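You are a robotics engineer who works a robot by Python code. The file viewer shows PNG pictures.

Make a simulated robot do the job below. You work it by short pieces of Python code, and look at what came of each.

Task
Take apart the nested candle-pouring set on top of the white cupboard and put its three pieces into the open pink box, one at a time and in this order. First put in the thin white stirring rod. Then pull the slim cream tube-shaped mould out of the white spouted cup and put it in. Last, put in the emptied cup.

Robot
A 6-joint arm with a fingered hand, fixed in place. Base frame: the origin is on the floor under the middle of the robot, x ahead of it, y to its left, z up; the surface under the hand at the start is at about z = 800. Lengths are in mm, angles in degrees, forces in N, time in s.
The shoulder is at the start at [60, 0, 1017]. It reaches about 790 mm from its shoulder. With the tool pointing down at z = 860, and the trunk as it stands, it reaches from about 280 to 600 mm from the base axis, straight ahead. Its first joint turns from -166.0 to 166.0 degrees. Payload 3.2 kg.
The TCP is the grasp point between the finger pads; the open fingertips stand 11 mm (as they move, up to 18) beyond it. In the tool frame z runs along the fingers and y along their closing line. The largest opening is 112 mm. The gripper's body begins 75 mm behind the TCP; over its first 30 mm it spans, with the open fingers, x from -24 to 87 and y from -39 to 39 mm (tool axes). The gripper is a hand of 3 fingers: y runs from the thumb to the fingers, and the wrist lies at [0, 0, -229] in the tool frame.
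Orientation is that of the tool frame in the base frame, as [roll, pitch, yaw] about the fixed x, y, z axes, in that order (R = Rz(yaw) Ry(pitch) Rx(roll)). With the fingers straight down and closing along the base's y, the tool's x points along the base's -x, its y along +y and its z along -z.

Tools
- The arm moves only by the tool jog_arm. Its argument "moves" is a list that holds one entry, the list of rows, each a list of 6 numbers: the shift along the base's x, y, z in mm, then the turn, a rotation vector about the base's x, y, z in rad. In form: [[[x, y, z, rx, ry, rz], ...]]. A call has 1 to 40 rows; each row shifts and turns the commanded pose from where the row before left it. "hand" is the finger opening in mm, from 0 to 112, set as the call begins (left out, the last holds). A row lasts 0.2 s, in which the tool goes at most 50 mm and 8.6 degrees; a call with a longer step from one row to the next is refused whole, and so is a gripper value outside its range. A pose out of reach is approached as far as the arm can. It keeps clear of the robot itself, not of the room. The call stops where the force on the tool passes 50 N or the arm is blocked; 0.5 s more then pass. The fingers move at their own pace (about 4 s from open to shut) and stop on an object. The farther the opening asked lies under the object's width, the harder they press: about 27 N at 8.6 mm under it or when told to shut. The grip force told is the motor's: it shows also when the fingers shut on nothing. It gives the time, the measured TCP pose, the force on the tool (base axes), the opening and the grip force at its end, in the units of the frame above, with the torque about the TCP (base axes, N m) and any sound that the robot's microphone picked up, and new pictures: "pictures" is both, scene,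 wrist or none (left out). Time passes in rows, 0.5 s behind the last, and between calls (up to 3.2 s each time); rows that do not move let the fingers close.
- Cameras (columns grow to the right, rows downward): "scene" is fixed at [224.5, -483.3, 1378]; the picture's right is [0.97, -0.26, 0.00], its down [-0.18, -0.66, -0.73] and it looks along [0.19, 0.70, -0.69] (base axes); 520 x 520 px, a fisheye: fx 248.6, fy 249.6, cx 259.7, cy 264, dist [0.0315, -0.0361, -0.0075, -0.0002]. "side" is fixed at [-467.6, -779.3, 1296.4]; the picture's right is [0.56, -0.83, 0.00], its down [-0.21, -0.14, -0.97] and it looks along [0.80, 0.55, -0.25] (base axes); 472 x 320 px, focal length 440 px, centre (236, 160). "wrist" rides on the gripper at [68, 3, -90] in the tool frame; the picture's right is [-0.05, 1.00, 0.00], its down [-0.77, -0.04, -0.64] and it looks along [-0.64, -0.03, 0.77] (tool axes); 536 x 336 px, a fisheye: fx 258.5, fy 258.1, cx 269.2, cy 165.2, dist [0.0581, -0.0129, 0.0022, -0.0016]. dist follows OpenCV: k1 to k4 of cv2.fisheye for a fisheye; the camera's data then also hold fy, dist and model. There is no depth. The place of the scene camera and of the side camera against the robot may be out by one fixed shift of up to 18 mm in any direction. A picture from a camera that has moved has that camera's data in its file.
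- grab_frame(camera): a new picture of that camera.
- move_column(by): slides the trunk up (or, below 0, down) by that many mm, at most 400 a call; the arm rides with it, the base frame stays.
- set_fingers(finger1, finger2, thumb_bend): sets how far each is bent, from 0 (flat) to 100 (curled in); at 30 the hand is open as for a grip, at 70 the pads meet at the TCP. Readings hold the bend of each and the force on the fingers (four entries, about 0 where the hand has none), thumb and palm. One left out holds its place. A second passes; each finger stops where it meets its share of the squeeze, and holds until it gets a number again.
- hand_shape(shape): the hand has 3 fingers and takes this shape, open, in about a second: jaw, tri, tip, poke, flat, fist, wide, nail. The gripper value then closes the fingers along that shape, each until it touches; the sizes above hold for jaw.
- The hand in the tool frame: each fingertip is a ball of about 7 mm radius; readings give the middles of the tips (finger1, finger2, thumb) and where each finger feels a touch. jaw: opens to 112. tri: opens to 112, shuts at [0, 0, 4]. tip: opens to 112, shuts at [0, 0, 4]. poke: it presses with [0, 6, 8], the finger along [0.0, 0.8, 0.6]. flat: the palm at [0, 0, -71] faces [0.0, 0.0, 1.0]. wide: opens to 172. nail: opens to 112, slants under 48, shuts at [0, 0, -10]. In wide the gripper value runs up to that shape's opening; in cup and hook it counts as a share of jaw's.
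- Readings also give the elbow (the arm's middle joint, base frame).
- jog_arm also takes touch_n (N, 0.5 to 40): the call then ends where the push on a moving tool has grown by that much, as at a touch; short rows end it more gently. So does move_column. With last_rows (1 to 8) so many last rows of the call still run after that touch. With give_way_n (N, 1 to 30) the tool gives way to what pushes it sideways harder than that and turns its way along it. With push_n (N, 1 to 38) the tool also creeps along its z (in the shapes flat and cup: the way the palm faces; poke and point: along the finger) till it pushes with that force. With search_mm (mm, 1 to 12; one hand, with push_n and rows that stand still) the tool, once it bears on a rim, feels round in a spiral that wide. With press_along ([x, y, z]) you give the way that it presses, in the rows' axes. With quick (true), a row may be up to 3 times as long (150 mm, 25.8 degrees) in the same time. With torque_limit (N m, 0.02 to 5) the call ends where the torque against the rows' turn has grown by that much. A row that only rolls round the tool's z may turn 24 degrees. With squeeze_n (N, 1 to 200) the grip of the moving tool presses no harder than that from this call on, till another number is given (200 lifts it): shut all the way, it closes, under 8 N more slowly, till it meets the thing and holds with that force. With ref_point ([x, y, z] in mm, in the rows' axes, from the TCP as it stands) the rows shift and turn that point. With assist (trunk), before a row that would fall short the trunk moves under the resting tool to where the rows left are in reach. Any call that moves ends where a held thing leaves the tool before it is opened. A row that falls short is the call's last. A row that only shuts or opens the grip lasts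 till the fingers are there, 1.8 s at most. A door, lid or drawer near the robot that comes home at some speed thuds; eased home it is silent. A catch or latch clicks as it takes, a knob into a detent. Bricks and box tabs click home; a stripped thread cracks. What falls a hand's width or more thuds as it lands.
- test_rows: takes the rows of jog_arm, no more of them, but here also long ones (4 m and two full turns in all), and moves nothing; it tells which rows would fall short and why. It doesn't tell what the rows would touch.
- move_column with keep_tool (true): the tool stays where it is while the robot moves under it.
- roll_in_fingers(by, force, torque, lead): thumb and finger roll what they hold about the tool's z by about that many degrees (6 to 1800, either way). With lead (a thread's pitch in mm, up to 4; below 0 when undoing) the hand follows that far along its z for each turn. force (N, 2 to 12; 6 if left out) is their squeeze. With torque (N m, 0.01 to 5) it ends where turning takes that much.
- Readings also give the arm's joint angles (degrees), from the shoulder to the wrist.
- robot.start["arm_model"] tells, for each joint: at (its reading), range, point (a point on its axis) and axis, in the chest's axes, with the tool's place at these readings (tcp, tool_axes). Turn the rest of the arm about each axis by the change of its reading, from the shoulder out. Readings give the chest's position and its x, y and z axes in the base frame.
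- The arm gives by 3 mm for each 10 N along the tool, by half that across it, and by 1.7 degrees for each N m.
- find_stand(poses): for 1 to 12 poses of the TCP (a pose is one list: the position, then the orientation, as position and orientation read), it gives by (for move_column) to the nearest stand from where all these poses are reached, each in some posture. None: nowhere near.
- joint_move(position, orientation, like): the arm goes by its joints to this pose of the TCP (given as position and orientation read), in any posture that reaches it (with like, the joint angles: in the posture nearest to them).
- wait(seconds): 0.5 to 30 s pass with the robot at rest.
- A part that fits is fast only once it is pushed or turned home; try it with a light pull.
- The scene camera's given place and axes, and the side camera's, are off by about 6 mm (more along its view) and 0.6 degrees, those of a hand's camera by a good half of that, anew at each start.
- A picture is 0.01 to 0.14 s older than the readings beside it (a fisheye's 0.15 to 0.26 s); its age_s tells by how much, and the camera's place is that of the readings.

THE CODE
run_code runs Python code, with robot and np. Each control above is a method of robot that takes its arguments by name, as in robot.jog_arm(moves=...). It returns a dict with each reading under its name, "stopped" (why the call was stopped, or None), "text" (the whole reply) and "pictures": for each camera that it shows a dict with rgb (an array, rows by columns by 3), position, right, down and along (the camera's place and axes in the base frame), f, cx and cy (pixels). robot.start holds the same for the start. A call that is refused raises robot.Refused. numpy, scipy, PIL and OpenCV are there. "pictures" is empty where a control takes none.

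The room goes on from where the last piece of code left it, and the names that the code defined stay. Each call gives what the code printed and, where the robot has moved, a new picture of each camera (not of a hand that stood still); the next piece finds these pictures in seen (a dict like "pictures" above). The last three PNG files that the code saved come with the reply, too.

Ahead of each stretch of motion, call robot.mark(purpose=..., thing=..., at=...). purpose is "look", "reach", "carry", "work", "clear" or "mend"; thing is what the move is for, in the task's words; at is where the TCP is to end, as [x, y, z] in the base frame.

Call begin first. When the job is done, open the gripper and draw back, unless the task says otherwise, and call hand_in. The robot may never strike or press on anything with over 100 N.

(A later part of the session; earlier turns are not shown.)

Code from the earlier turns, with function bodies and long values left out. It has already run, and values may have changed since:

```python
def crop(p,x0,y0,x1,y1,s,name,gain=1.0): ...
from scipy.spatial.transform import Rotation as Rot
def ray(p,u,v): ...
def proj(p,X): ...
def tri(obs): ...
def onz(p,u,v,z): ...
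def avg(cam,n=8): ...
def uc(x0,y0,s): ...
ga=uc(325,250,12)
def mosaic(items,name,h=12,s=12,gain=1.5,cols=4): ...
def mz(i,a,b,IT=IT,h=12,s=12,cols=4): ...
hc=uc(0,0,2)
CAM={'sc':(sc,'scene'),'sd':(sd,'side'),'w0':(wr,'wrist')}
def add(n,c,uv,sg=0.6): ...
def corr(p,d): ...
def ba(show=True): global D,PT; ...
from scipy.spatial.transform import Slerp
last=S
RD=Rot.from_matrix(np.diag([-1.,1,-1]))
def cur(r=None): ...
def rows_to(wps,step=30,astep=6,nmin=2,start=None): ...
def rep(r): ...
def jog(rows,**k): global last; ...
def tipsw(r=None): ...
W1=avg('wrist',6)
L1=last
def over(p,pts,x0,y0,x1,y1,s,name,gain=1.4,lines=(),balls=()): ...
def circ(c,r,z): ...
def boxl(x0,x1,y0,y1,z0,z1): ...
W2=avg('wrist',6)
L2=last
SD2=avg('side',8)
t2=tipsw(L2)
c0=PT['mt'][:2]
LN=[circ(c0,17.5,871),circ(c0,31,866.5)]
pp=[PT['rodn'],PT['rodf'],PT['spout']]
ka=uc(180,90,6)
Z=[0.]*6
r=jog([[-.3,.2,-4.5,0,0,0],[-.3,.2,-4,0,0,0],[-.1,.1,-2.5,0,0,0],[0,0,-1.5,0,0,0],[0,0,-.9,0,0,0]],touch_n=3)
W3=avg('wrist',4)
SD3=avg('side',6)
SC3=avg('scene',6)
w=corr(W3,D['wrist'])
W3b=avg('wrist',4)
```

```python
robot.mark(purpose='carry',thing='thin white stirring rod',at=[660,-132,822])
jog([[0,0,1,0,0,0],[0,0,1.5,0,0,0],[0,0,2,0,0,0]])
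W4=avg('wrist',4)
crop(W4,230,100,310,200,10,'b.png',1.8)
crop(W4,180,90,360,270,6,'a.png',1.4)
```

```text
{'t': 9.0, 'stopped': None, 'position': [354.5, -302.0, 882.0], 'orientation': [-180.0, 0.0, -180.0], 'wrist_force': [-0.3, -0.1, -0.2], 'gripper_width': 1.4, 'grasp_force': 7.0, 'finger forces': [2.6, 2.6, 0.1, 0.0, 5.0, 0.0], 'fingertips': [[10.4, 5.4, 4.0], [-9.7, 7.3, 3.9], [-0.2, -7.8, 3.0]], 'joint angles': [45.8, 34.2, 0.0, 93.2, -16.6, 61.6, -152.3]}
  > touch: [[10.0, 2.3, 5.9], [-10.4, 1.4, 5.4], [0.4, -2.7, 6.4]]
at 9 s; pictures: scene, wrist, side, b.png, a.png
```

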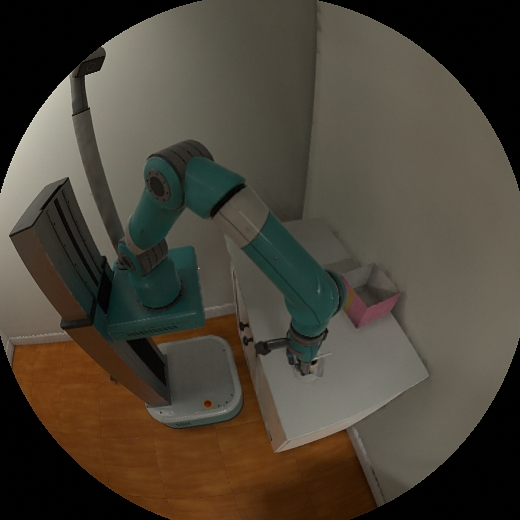

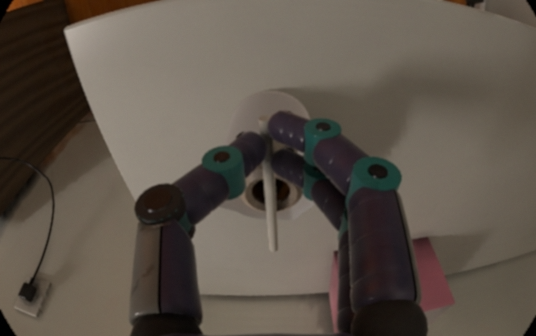

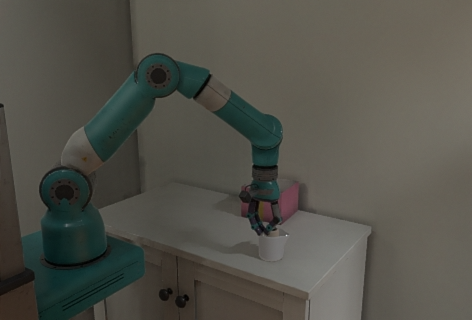

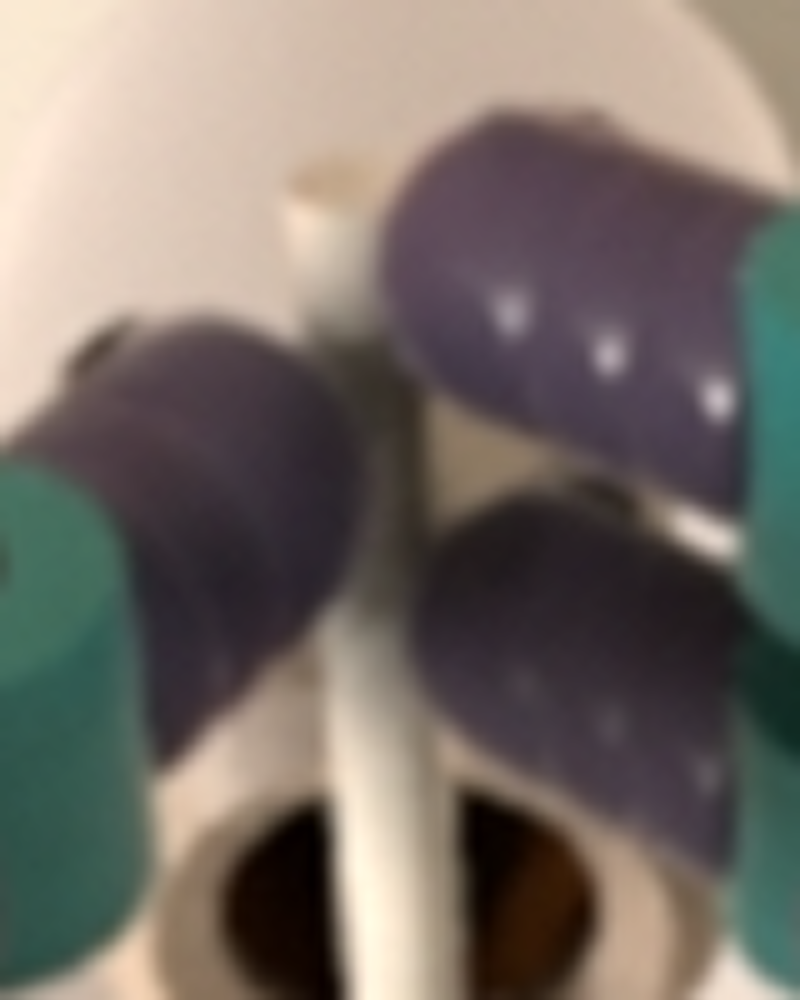

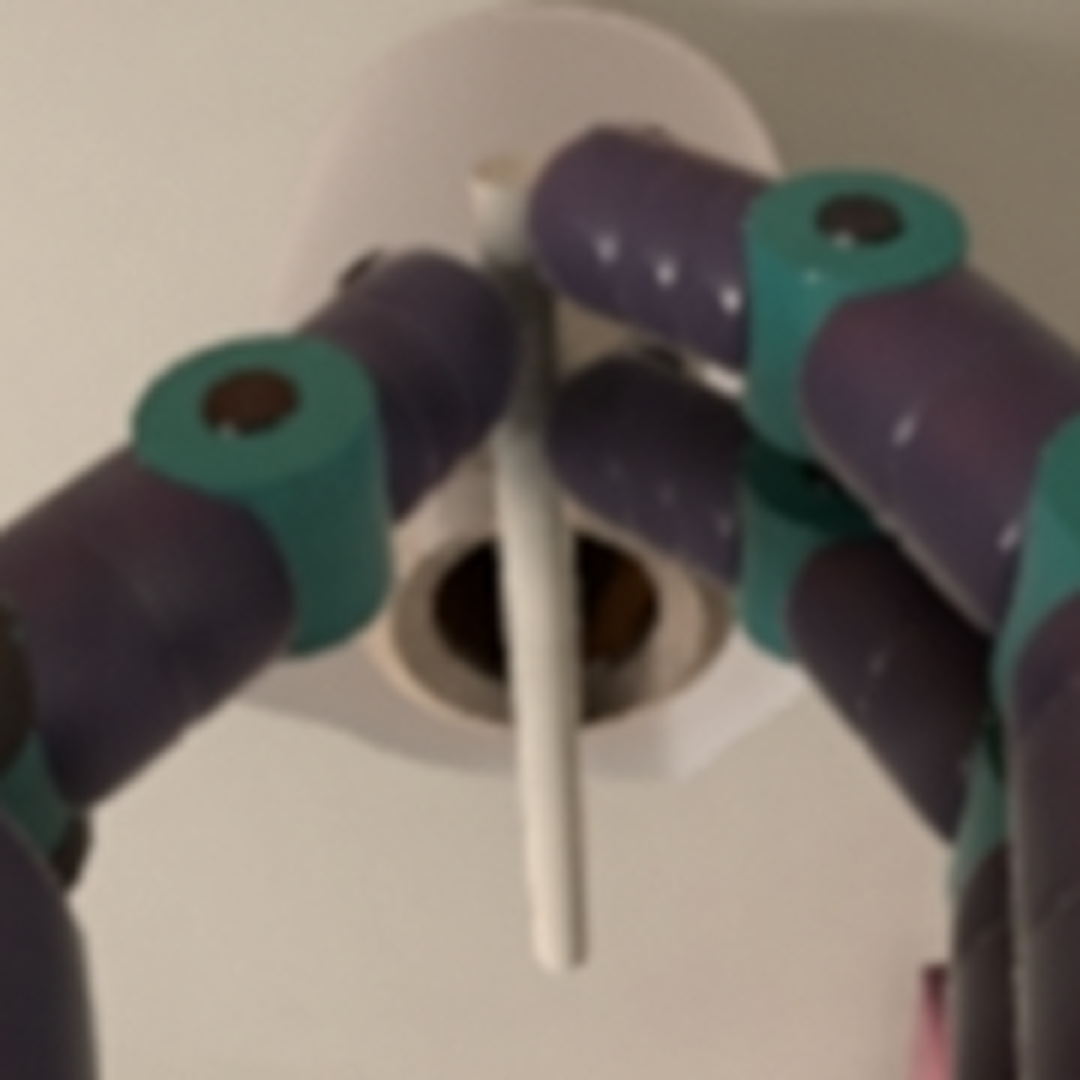

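```python
def toolcam(p,r):
    q=corr(p,D['wrist']);P_,R_=cur(r);Ri=R_.inv()
    q['position']=Ri.apply(q['position']-P_)
    for k in('right','down','along'):q[k]=Ri.apply(q[k])
    return q
TC=toolcam(W1,L1)
def onx(p,u,v,x):o,d=ray(p,u,v);return (o+d*(x-o[0])/d[0]).round(1)
for w_,J in((112,[(119,210),(122,163.5),(436,184),(425,134)]),(15.6,[(144,202),(204.5,157),(396,173),(343,126)]),(1.5,[(157,200),(221,157),(377,170),(323,126)])):
    print(w_,[onx(TC,*j,x) for j,x in zip(J,(9,8,19,18))])
def seg(a,b,r,n=5):return [np.r_[np.array(a)+(np.array(b)-np.array(a))*t,r] for t in np.linspace(0,1,n)]
def handpts(w):
    f=w/112;Pn=[]
    for x,sg in((10,1),(-10,1),(0,-1)):
        b=[x,sg*23,-71];m=[x,sg*(31+21*f+(2 if sg<0 else 0)),-32-4*f];d=[x,sg*(19+41*f),-8-4*f+8*f*(1-f)];t=[x,sg*(7+w/2),4+14*f*(1-f)]
        Pn+=seg(b,m,9.5)+seg(m,d,8.5)+seg(d,t,7)
    for z in(-80,-90,-100,-110):
        for a in np.linspace(0,2*np.pi,20,endpoint=False):
            c,s=np.cos(a),np.sin(a);Pn.append([19*np.sign(c)*abs(c)**.6,34*np.sign(s)*abs(s)**.6,z,5])
    for z in(-125,-145,-170):
        for a in np.linspace(0,2*np.pi,16,endpoint=False):Pn.append([27*np.cos(a),27*np.sin(a),z,5])
    Pn+=seg([24,3,-101],[66,3,-101],7,10)+[[73,3,-99,15],[-28,0,-105,9]]
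    return np.array(Pn,float)
def setbox():
    global BC,BY,RB,ZR,ZT
    C=np.array([PT[n] for n in('top near R','top near L','top far L','top far R')])
    BC=C.mean(0);ZR=BC[2];ZT=PT['cNR'][2]
    e=(C[3]-C[0]+C[2]-C[1]);g=(C[1]-C[0]+C[2]-C[3]);BY=np.degrees((np.arctan2(e[1],e[0])+np.arctan2(-g[0],g[1]))/2)
    RB=Rot.from_euler('z',BY,degrees=True);print('box',BC.round(1),round(BY,1),np.linalg.norm(e)/2,np.linalg.norm(g)/2,ZT)
setbox()
def b2w(u,v,z):return np.r_[(RB.apply([u,v,0])+BC)[:2],z]
def w2b(X):q=RB.inv().apply(np.array(X)-BC);q[...,2]+=BC[2];return q
def wallclear(X,r):
    q=w2b(X);m=np.max(np.abs(q[:,:2]),1);dh=np.maximum(np.abs(m-62)-2,0);dz=np.maximum(q[:,2]-ZR,0)
    return np.hypot(dh,dz)-r
def clear(p,R,w):
    H=handpts(w);X=R.apply(H[:,:3])+p;c=wallclear(X,H[:,3]);i=c.argmin()
    return round(c[i],1),H[i,:3].round(),round((X[:,2]-H[:,3]).min(),1)
def reach(p,R,zs=1017):return np.linalg.norm(R.apply([0,0,-229])+p-[60,0,zs])
def ori(yaw,out,side=0):  # in the box frame: out>0 fingers lean to +u, side>0 fingers lean to +v
    return RB*Rot.from_euler('y',-out,degrees=True)*Rot.from_euler('x',side,degrees=True)*Rot.from_euler('z',yaw,degrees=True)*RD
RODT=np.array([[12,-1.5,7],[-83.5,-1,3.5]])
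for out in(20,24,28):
  for side in(4,8,12):
    for u in(30,35):
        R=ori(-90,out,side);p=b2w(u,31,ZT+3+14)
        print(out,side,u,clear(p,R,12),round(reach(p,R)),w2b(R.apply(RODT)+p).round().tolist())
```

```text
112 [array([  9. , -46.5, -41. ]), array([  8. , -57.4, -16.4]), array([ 19. ,  45.8, -43.6]), array([ 18. ,  55.8, -17.8])]
15.6 [array([  9. , -38.6, -37.4]), array([  8. , -23.3, -14.4]), array([ 19. ,  35.3, -38.5]), array([ 18. ,  26.2, -12.5])]
1.5 [array([  9. , -34.3, -36.6]), array([  8. , -17. , -14.8]), array([ 19. ,  30.1, -36.9]), array([ 18. ,  19.2, -12.3])]
box [ 630.3 -161.3  897.9] 5.4 127.21922689849556 128.27676366924632 802.0011726409766
20 4 30 (np.float64(0.1), array([-10.,  33., -32.]), np.float64(802.5)) 543 [[31.0, 43.0, 813.0], [32.0, -52.0, 810.0]]
20 4 35 (np.float64(-4.9), array([-10.,  33., -32.]), np.float64(802.5)) 547 [[36.0, 43.0, 813.0], [37.0, -52.0, 810.0]]
20 8 30 (np.float64(-0.2), array([-10.,  33., -32.]), np.float64(802.6)) 549 [[30.0, 44.0, 814.0], [34.0, -51.0, 804.0]]
20 8 35 (np.float64(-5.2), array([-10.,  33., -32.]), np.float64(802.6)) 554 [[35.0, 44.0, 814.0], [39.0, -51.0, 804.0]]
20 12 30 (np.float64(-0.6), array([-10.,  33., -32.]), np.float64(802.6)) 556 [[30.0, 44.0, 814.0], [36.0, -50.0, 799.0]]
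20 12 35 (np.float64(-5.6), array([-10.,  33., -32.]), np.float64(802.6)) 561 [[35.0, 44.0, 814.0], [41.0, -50.0, 799.0]]
24 4 30 (np.float64(3.0), array([-10.,  23.,  -8.]), np.float64(801.8)) 529 [[31.0, 43.0, 813.0], [33.0, -52.0, 810.0]]
24 4 35 (np.float64(-2.0), array([-10.,  23.,  -8.]), np.float64(801.8)) 533 [[36.0, 43.0, 813.0], [38.0, -52.0, 810.0]]
24 8 30 (np.float64(2.6), array([-10.,  33., -32.]), np.float64(801.9)) 536 [[31.0, 44.0, 814.0], [35.0, -51.0, 805.0]]
24 8 35 (np.float64(-2.4), array([-10.,  33., -32.]), np.float64(801.9)) 540 [[36.0, 44.0, 814.0], [40.0, -51.0, 805.0]]
24 12 30 (np.float64(2.2), array([-10.,  33., -32.]), np.float64(801.9)) 543 [[30.0, 44.0, 814.0], [38.0, -50.0, 800.0]]
24 12 35 (np.float64(-2.8), array([-10.,  33., -32.]), np.float64(801.9)) 548 [[35.0, 44.0, 814.0], [43.0, -50.0, 800.0]]
28 4 30 (np.float64(3.7), array([  -0.,  -34., -110.]), np.float64(801.2)) 515 [[32.0, 43.0, 813.0], [33.0, -52.0, 810.0]]
28 4 35 (np.float64(-0.9), array([-10.,  23.,  -8.]), np.float64(801.2)) 520 [[37.0, 43.0, 813.0], [38.0, -52.0, 810.0]]
28 8 30 (np.float64(3.8), array([-10.,  23.,  -8.]), np.float64(801.2)) 522 [[31.0, 44.0, 814.0], [36.0, -51.0, 805.0]]
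28 8 35 (np.float64(-1.2), array([-10.,  23.,  -8.]), np.float64(801.2)) 527 [[36.0, 44.0, 814.0], [41.0, -51.0, 805.0]]
28 12 30 (np.float64(3.4), array([-10.,  23.,  -8.]), np.float64(801.3)) 530 [[31.0, 44.0, 814.0], [39.0, -50.0, 800.0]]
28 12 35 (np.float64(-1.6), array([-10.,  23.,  -8.]), np.float64(801.3)) 535 [[36.0, 44.0, 814.0], [44.0, -50.0, 800.0]]
at 9 s; pictures: none, as the robot has not moved
```

```python
def handpts(w):
    Pn=[];f=w/112
    I=lambda a:np.interp(w,[1.5,15.6,64,112],a)
    for x,sg in((10,1),(-10,1),(0,-1)):
        if sg>0: m=[x,I([30,35,42,46]),I([-37,-38,-41,-43])];d=[x,I([19,26,43,56]),I([-12,-12,-14,-17])]
        else: m=[x,-I([34,38,44,47]),I([-37,-37,-39,-41])];d=[x,-I([17,23,42,57]),I([-14,-14,-14,-16])]
        b=[x,sg*25,-71];t=[x,sg*(6.5+w/2),4]
        Pn+=seg(b,m,9)+seg(m,d,8.5)+seg(d,t,7)
    for z in(-80,-90,-100,-110):
        for a in np.linspace(0,2*np.pi,20,endpoint=False):
            c,s=np.cos(a),np.sin(a);Pn.append([19*np.sign(c)*abs(c)**.6,34*np.sign(s)*abs(s)**.6,z,5])
    for z in(-125,-145,-170):
        for a in np.linspace(0,2*np.pi,16,endpoint=False):Pn.append([27*np.cos(a),27*np.sin(a),z,5])
    Pn+=seg([24,3,-101],[66,3,-101],7,10)+[[73,3,-99,15],[-28,0,-105,9]]
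    return np.array(Pn,float)
Rr=ori(-90,25,6)
for u,z in((10,925),(15,890),(22,860),(28,835),(31,821)):print(u,z,clear(b2w(u,32,z),Rr,10),reach(b2w(u,32,z),Rr))
p,R=cur()
pa=b2w(10,33,928)
mid=Slerp([0,1],Rot.concatenate([R,Rr]))(.5)
rows=rows_to([(p+[3,2,30],R,12),([490,-215,950],mid),(pa,Rr)],step=24,astep=6)
print(len(rows),robot.test_rows(moves=[rows+[list(b2w(31,32,821)-pa)+[0,0,0]]])['text'])
```

```text
10 925 (np.float64(26.3), array([  0., -12.,   4.]), np.float64(909.5)) 522.5374280348193
15 890 (np.float64(10.6), array([10., 12.,  4.]), np.float64(874.5)) 520.5280304454601
22 860 (np.float64(10.6), array([10., 12.,  4.]), np.float64(844.5)) 523.1936641648844
28 835 (np.float64(7.1), array([-10.,  23., -12.]), np.float64(819.5)) 526.935808687683
31 821 (np.float64(4.1), array([-10.,  23., -12.]), np.float64(805.5)) 529.233872693694
19 every row is in reach
fingertips at the last pose, as now bent (base frame): [[665.0, -117.0, 822.0], [668.0, -136.0, 820.0], [653.0, -128.0, 816.0]]
at 9 s; pictures: scene, wrist, side
```

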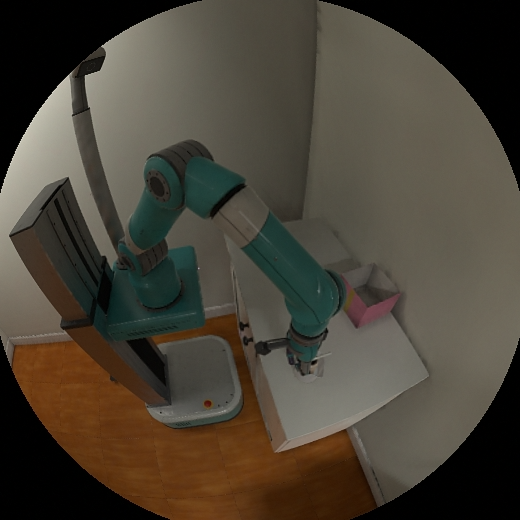

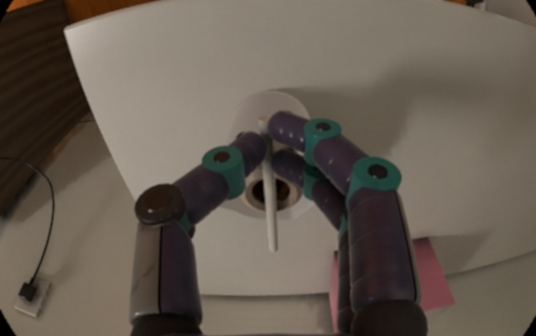

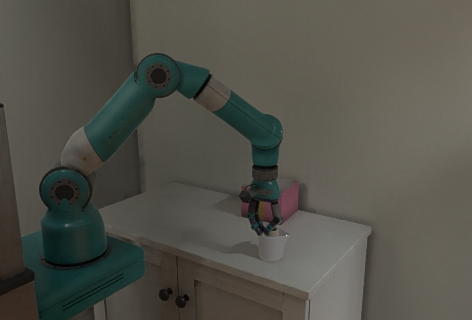

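```python
def sim(rows,start=None):
    p,R=start or cur();out=[]
    for r in rows:
        p=p+r[:3];R=Rot.from_rotvec(r[3:])*R;out.append((p,R))
    return out
cl=min(wallclear(R_.apply(np.linspace(RODT[0],RODT[1],10))+p_,3).min() for p_,R_ in sim(rows));print(cl)
assert cl>10
robot.mark(purpose='carry',thing='thin white stirring rod',at=[float(v) for v in b2w(31,32,821)])
jog(rows)
W5=avg('wrist',6);L5=last;SD5=avg('side',10);SC5=avg('scene',10)
def boxlines():
    C=[PT[n] for n in('top near R','top near L','top far L','top far R','top near R')]
    L=np.vstack([np.linspace(C[i],C[i+1],15) for i in range(4)]);M=L.copy();M[:,2]=ZT
    return [L,M]
p,R=cur()
over(corr(W5,D['wrist']),R.apply(RODT)+p,0,0,536,336,2,'a.png',1.7,boxlines())
over(corr(SD5,D['side']),R.apply(RODT)+p,225,145,325,275,8,'b.png',1.7)
over(corr(SC5,D['scene']),[],270,325,350,405,12,'c.png',1.4)
```

```text
18.25299518179559
{'t': 13.2, 'stopped': None, 'position': [636.9, -127.7, 931.0], 'orientation': [154.8, -5.5, 98.0], 'wrist_force': [0.7, -0.6, -0.4], 'gripper_width': 0.9, 'grasp_force': 6.9, 'finger forces': [2.3, 2.4, 0.1, 0.0, 5.2, 0.0], 'fingertips': [[10.4, 5.4, 4.0], [-9.2, 5.7, 4.2], [-0.5, -9.3, 3.7]], 'joint angles': [18.3, 50.4, 0.0, 56.2, 2.0, 63.4, -50.8]}
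  > touch: [[10.3, 0.9, 5.7], [-10.1, 1.2, 6.2], [0.4, -3.8, 5.7]]
at 13 s; pictures: scene, wrist, side, a.png, b.png, c.png
```

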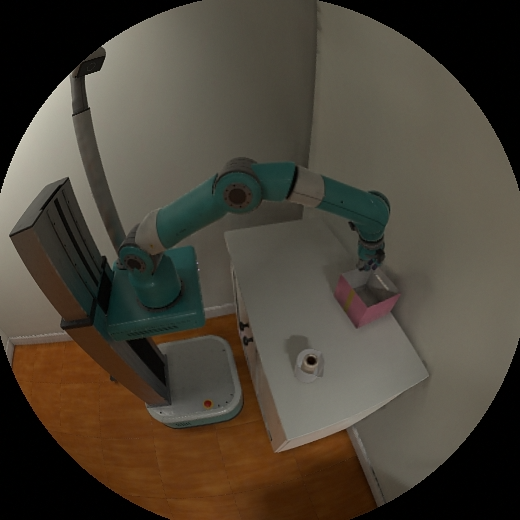

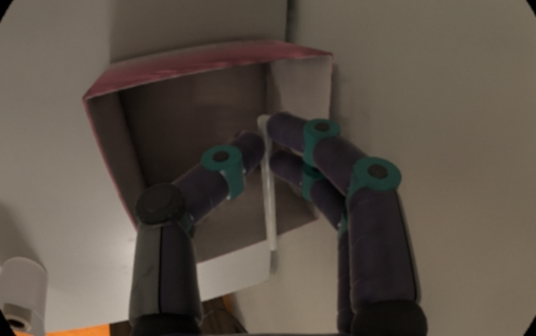

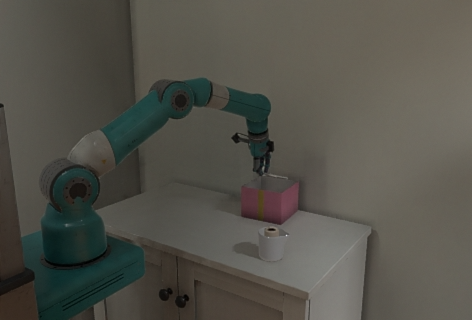

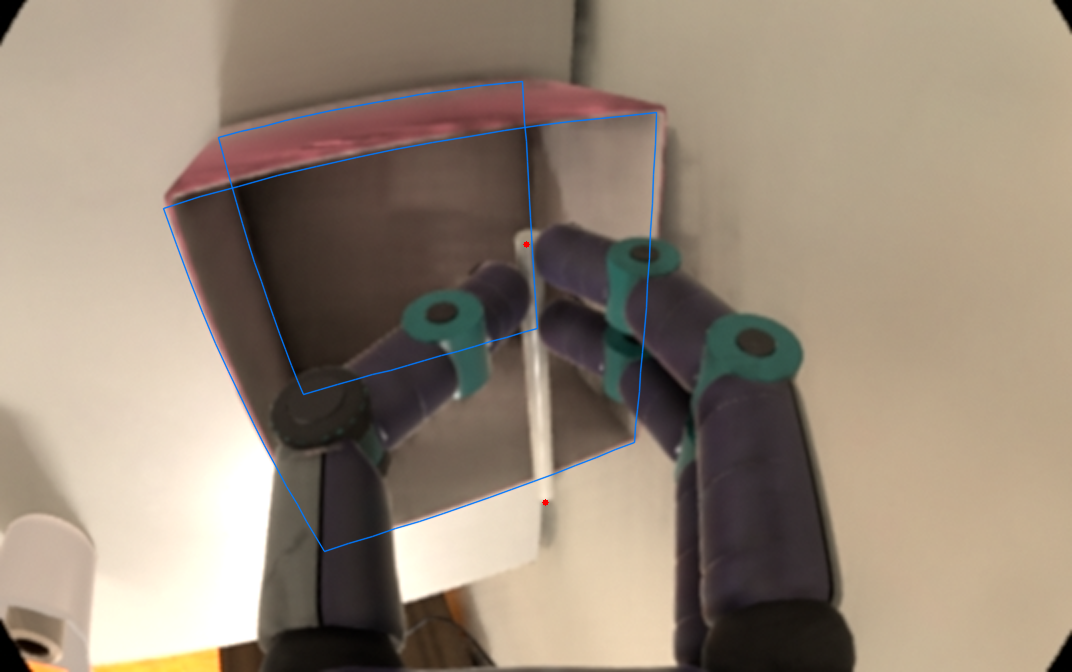

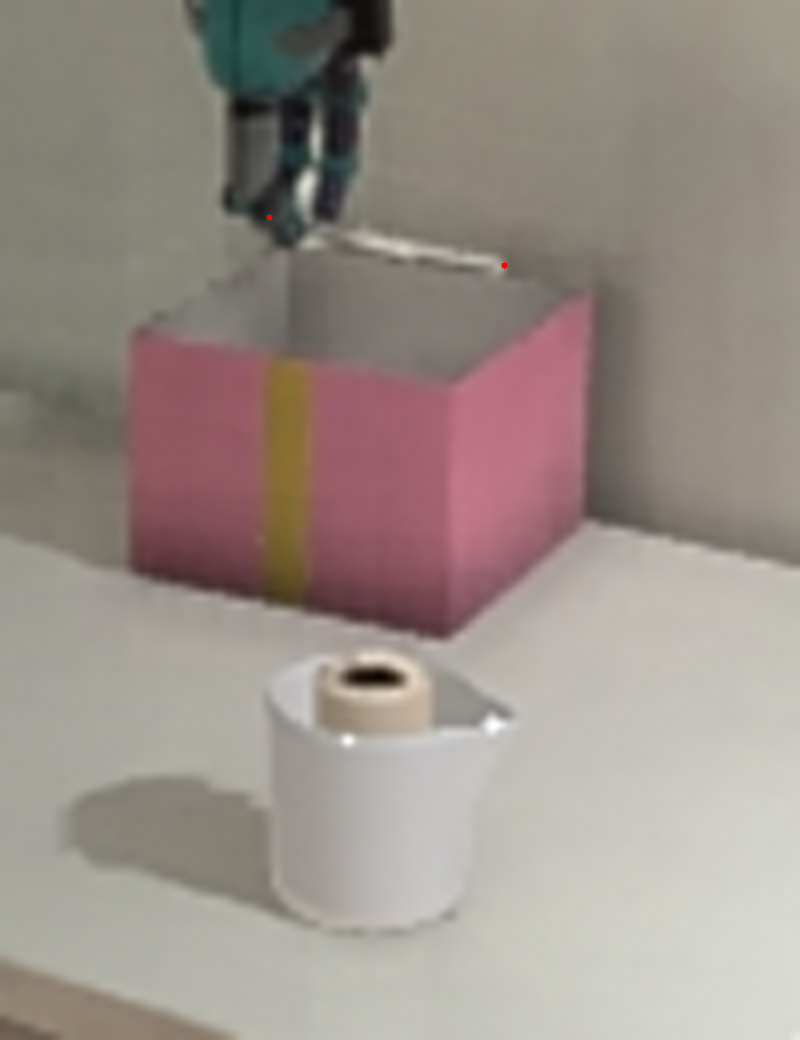

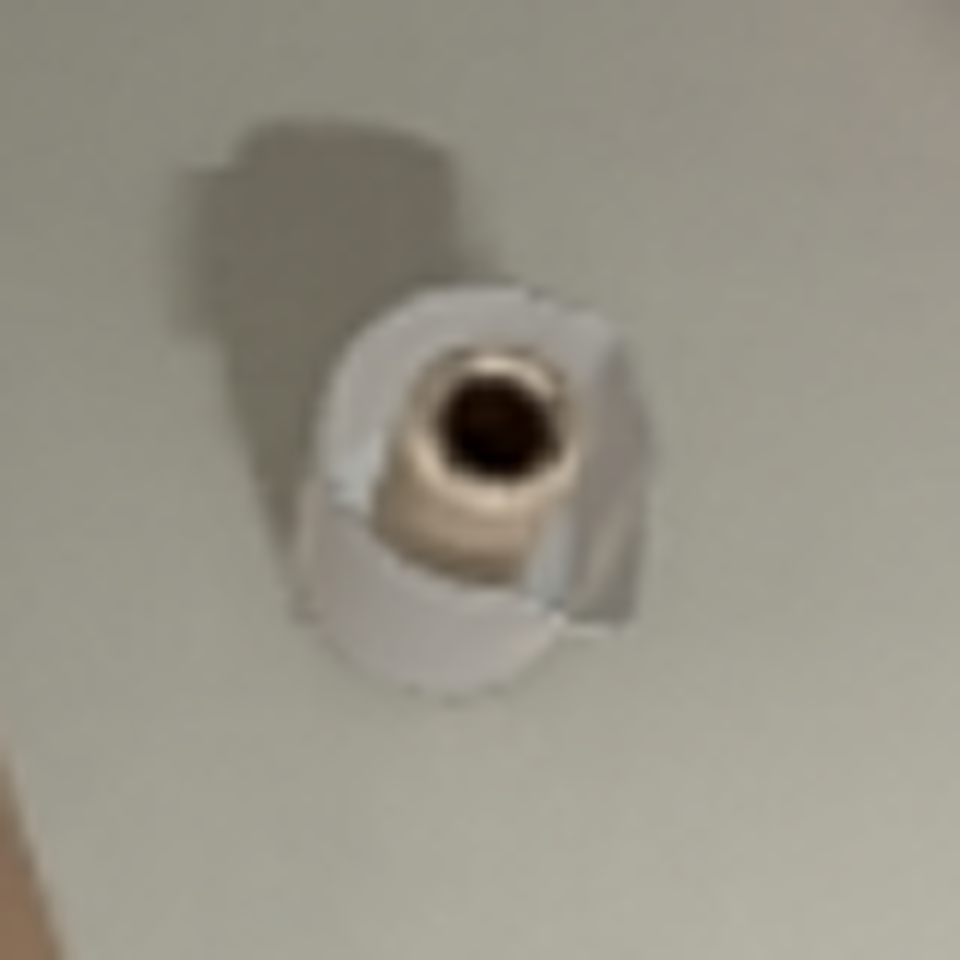

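```python
CAM['w5']=(W5,'wrist')
add('top near L','w5',hc(165,197),1);add('top far L','w5',hc(666,106),1);add('bot near L','w5',hc(219,135),1.5)
ba(False);setbox();print(PT['mt'],PT['rodn'],PT['spout'],D)
pb=b2w(25,33,843);pe=b2w(30,33,820.5)
rows=rows_to([(b2w(15,33,890),Rr),(pb,Rr)],step=16)
print([clear(p_,R_,2)[0] for p_,R_ in sim(rows)],min(wallclear(R_.apply(RODT)+p_,3).min() for p_,R_ in sim(rows)))
r=jog(rows)
if not r['stopped'] and np.linalg.norm(r['wrist_force'])<3:
    jog(rows_to([(pe,Rr)],step=5),touch_n=2.5)
W6=avg('wrist',6);p,R=cur();print(w2b(p),w2b(R.apply(RODT)+p),clear(p,R,10))
over(corr(W6,D['wrist']),R.apply(RODT)+p,0,0,536,336,2,'a.png',2.2,boxlines())
crop(avg('scene',6),315,215,425,335,8,'b.png',1.8)
```

```text
box [ 632.4 -160.1  897.1] 5.2 128.95106430797446 129.17271401380216 801.5920774281777
[ 389.11535862 -303.72124262  872.33126319] [ 342.8878011  -304.12707928  873.57714376] [ 399.38388529 -347.66106927  865.73957665] {'scene': array([-0.57650298,  6.39407462, -9.03259616, -0.28882318,  0.13903526,
        0.19638344]), 'side': array([ 2.13759031, -4.13986271, -5.39693701, -0.18597969,  0.2098088 ,
       -0.04334775]), 'wrist': array([-0.99252912,  0.08042273,  2.78590743, -0.5015988 ,  0.16226203,
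       -0.19533921])}
[np.float64(27.4), np.float64(19.2), np.float64(10.5), np.float64(9.6), np.float64(9.5), np.float64(9.5), np.float64(9.5), np.float64(9.6)] 7.167890995819384
{'t': 15.3, 'stopped': None, 'position': [654.6, -126.6, 842.5], 'orientation': [154.8, -5.5, 98.1], 'wrist_force': [0.0, -1.0, 0.3], 'gripper_width': 0.2, 'grasp_force': 6.4, 'finger forces': [2.6, 2.6, 0.0, 0.1, 5.5, 0.0], 'fingertips': [[10.4, 5.4, 4.0], [-9.2, 5.7, 4.2], [0.2, -7.9, 3.8]], 'joint angles': [17.7, 61.2, 0.0, 54.2, 7.5, 53.2, -51.1]}
  > touch: [[9.9, 0.9, 6.6], [-10.3, 0.7, 5.7], [0.0, -3.7, 5.9]]
{'t': 17.1, 'stopped': None, 'position': [660.0, -124.5, 819.6], 'orientation': [154.8, -5.5, 98.1], 'wrist_force': [-1.2, 0.2, 0.1], 'gripper_width': 0.2, 'grasp_force': 4.9, 'finger forces': [2.3, 2.6, 0.0, 0.1, 5.6, 0.0], 'fingertips': [[10.4, 5.4, 4.0], [-9.3, 6.2, 4.8], [0.2, -8.2, 2.5]], 'joint angles': [17.3, 64.6, 0.0, 52.2, 8.3, 51.5, -50.9]}
  > touch: [[10.4, 2.1, 7.9], [-9.2, 1.7, 5.9], [-1.1, -3.7, 6.6]]
[ 30.75601057  32.99152977 819.6       ] [[ 31.73867543  45.67056144 813.80979054]
 [ 35.53051981 -49.6439646  808.02074565]] (np.float64(4.3), array([-10.,  23., -12.]), np.float64(804.1))
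at 17 s; pictures: scene, wrist, side, a.png, b.png
```

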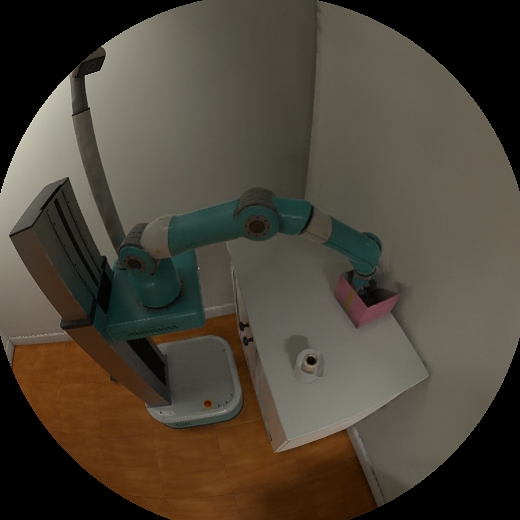

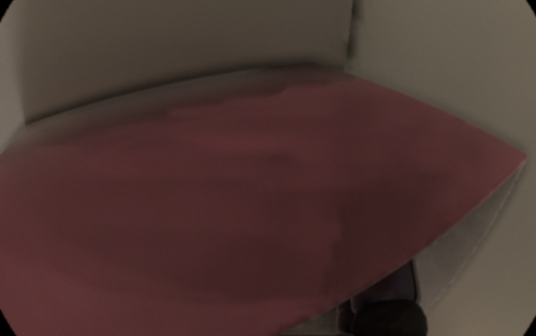

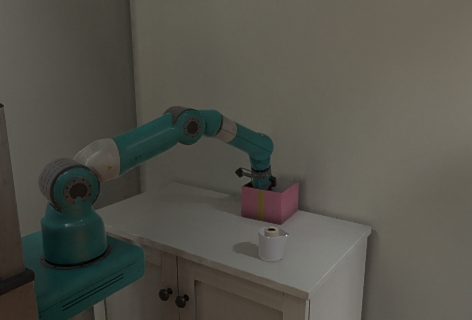

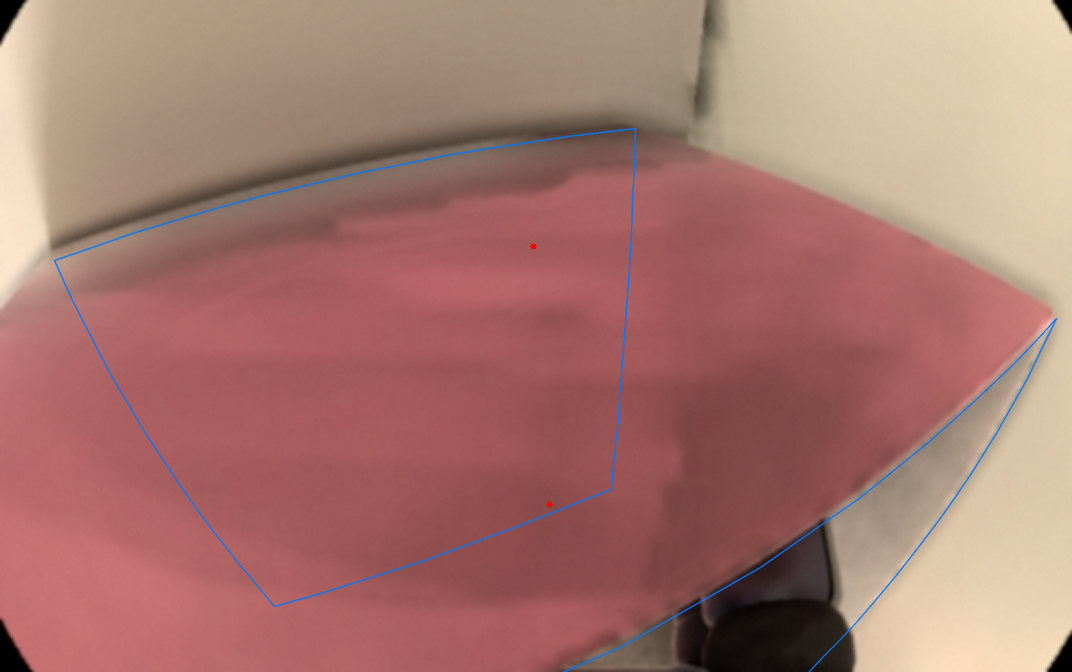

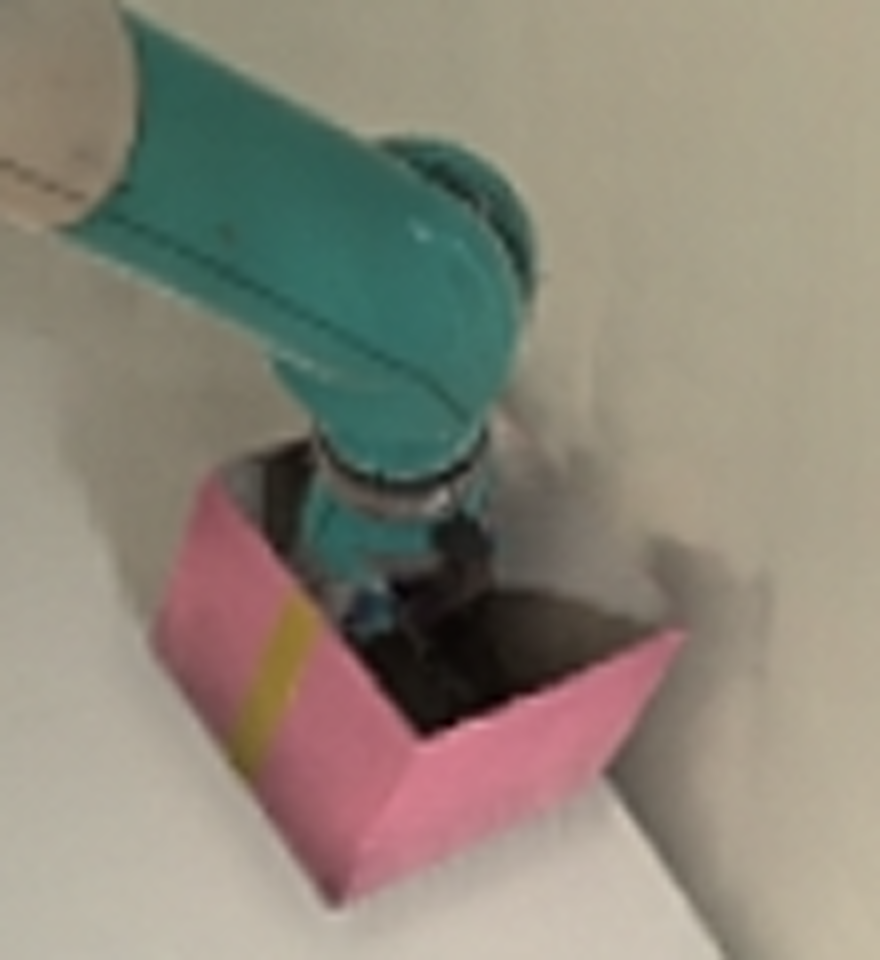

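```python
pu=b2w(5,28,935)
robot.mark(purpose='clear',thing='thin white stirring rod',at=[float(v) for v in pu])
jog([Z],hand=12)
jog(rows_to([(b2w(23,33,846),Rr,12),(b2w(13,32,890),Rr),(pu,Rr)],step=24))
W7=avg('wrist',8);L7=last;SC7=avg('scene',10)
over(corr(W7,D['wrist']),[],60,20,380,300,3,'a.png',2.4,boxlines())
crop(SC7,325,250,410,335,12,'b.png',2)
```

```text
{'t': 18.6, 'stopped': None, 'position': [660.9, -124.0, 821.0], 'orientation': [155.0, -5.2, 97.9], 'wrist_force': [0.9, 0.0, 4.0], 'gripper_width': 12.6, 'grasp_force': 0.1, 'finger forces': [0.1, 0.0, 0.0, 0.1, 3.6, 0.0], 'fingertips': [[10.1, 12.2, 4.6], [-10.5, 12.5, 4.8], [0.6, -12.9, 1.1]], 'joint angles': [17.1, 64.7, 0.0, 51.7, 7.4, 51.9, -50.2]}
  > touch: [-, -, [-4.9, -14.7, 11.4]]
{'t': 20.7, 'stopped': None, 'position': [635.1, -131.8, 934.4], 'orientation': [155.0, -5.2, 97.9], 'wrist_force': [0.1, -0.1, -0.4], 'gripper_width': 10.8, 'grasp_force': 0.1, 'finger forces': [0.1, 0.1, 0.0, 0.1, 0.0, 0.0], 'fingertips': [[10.1, 12.2, 4.6], [-10.5, 12.5, 4.8], [0.1, -13.5, 4.3]], 'joint angles': [18.8, 50.1, 0.0, 56.2, 1.4, 64.1, -51.3]}
at 21 s; pictures: scene, wrist, side, a.png, b.png
```

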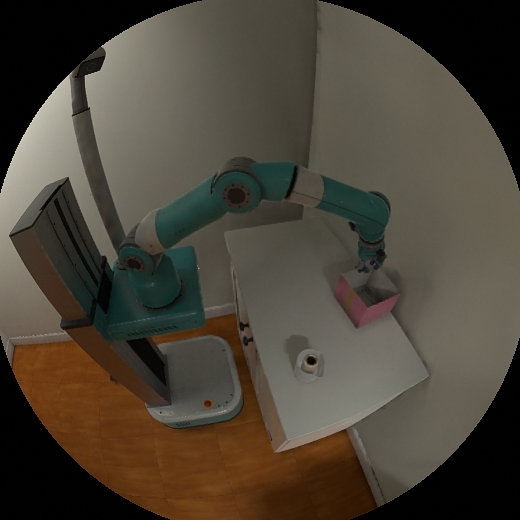

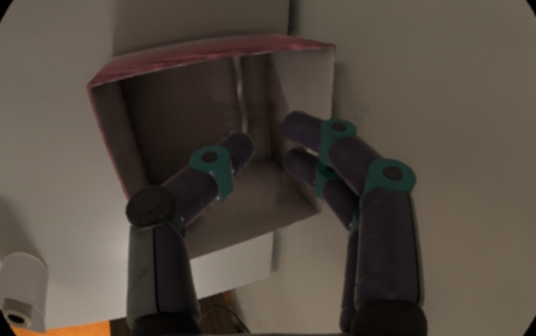

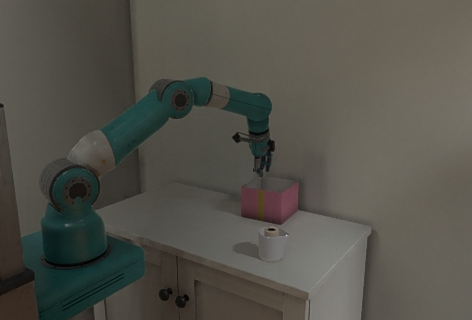

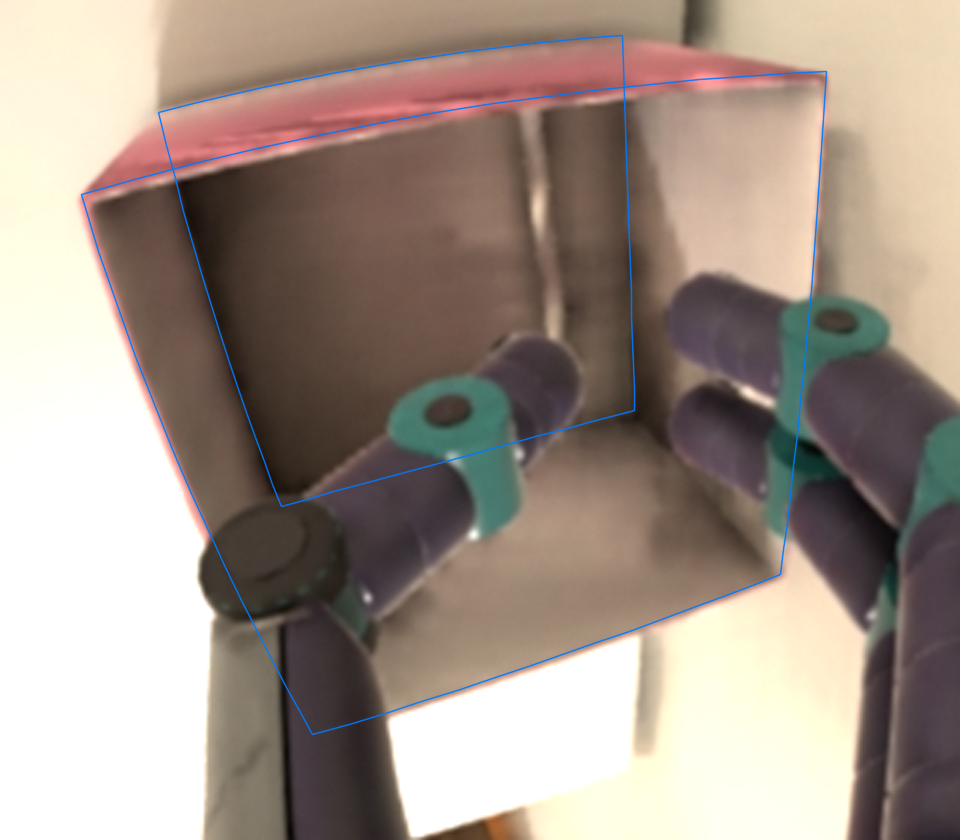

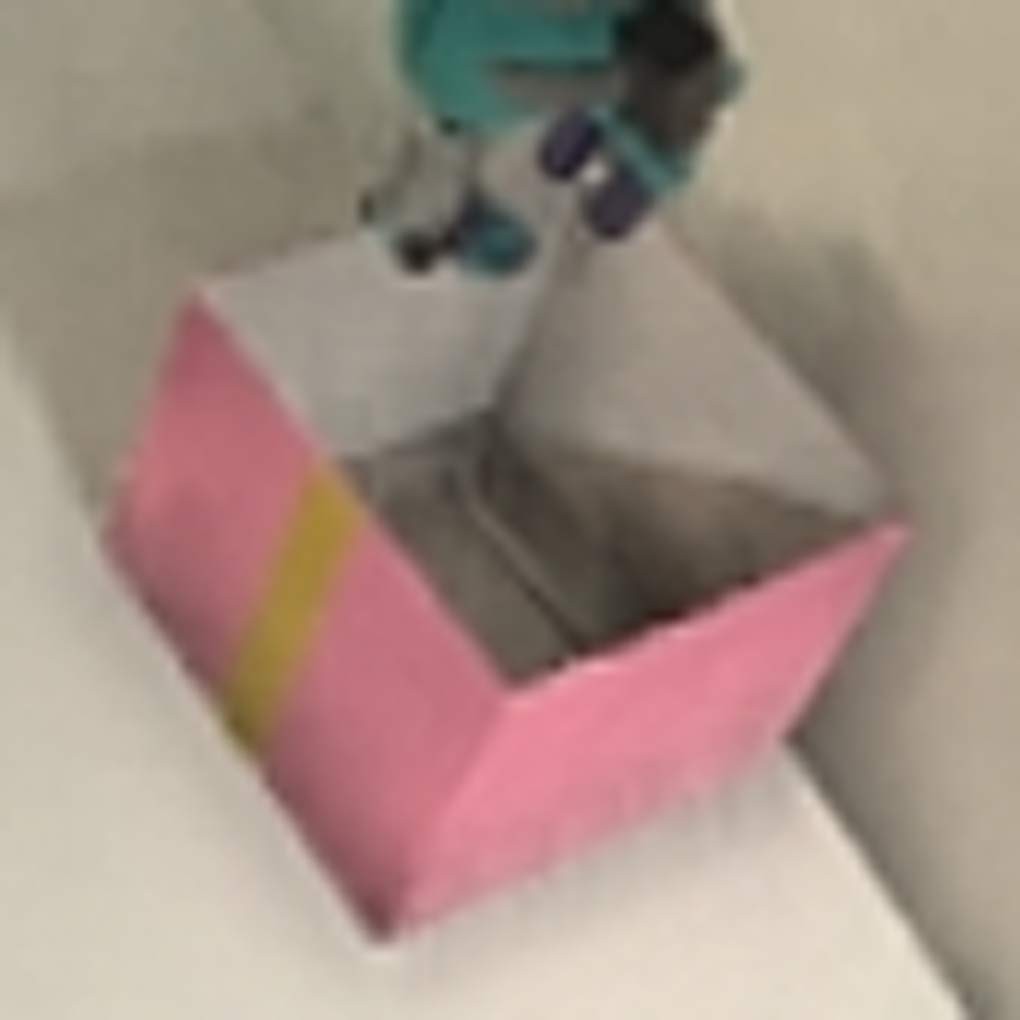

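```python
la=uc(60,20,3);w=corr(W7,D['wrist'])
print('rod',[w2b(onz(w,*la(*q),807)).round(1) for q in((530,115),(541,215),(556,330))],[w2b(onz(corr(SC7,D['scene']),*ga(*q),807)).round(1) for q in((465,495),(585,650))])
sp=PT['spout']-PT['mt'];print(np.degrees(np.arctan2(sp[1],sp[0])))
def gori(yaw,roll,pitch=0): # roll>0: hand leans to the thumb side; pitch>0: hand leans to the camera side
    return Rot.from_euler('z',yaw,degrees=True)*Rot.from_euler('x',roll,degrees=True)*Rot.from_euler('y',-pitch,degrees=True)*RD
for yaw in(5,9,13):
    Rm=gori(yaw,10);print(Rm.apply([0,0,-229]))
    rows=rows_to([([500,-215,945],Slerp([0,1],Rot.concatenate([cur()[1],Rm]))(.55)),([390,-306,915],Rm)],step=26,astep=7)
    print(yaw,len(rows),robot.test_rows(moves=[rows+[[0,0,-50,0,0,0],[0,0,90,0,0,0]]])['text'])
c0=PT['mt'][:2]
LN=[circ(c0,17,870.5),circ(c0,30,865.5),circ(c0,10,868)]
over(corr(W1,D['wrist']),[],200,60,330,180,8,'a.png',1.3,LN)
over(corr(W4,D['wrist']),[],200,110,340,230,8,'b.png',1.4,LN)
over(corr(W7,D['wrist']),[],0,240,80,336,10,'c.png',1.7,LN)
```

```text
rod [array([ 33.4,  45.1, 807. ]), array([ 34.,  15., 807.]), array([ 35.6, -23.5, 807. ])] [array([ 34.5,  38.3, 807. ]), array([ 33.8, -17.7, 807. ])]
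-76.84631626008239
[  3.46578582 -39.61411321 225.52097544]
5 15 every row is in reach
fingertips at the last pose, as now bent (base frame): [[378.0, -294.0, 952.0], [398.0, -292.0, 951.0], [390.0, -319.0, 947.0]]
[  6.22068419 -39.27585422 225.52097544]
9 16 would fall short: row 18 (row 18: joint 6 at its end (1 is at the shoulder); short by 34.0 mm and 1.0 degrees; another posture of the arm reaches the last pose; with assist the robot looks for a place from which the rows are in reach)
fingertips at the last pose, as now bent (base frame): [[377.0, -295.0, 952.0], [397.0, -291.0, 951.0], [391.0, -319.0, 947.0]]
[  8.94527601 -38.74624722 225.52097544]
13 16 would fall short: row 15, 16, 18 (row 15: joint 6 at its end (1 is at the shoulder); short by 5.0 mm and 1.0 degrees; another posture of the arm reaches the last pose; with assist the robot looks for a place from which the rows are in reach)
fingertips at the last pose, as now bent (base frame): [[376.0, -296.0, 952.0], [396.0, -291.0, 951.0], [392.0, -318.0, 947.0]]
at 21 s; pictures: scene, wrist, side, a.png, b.png, c.png
```

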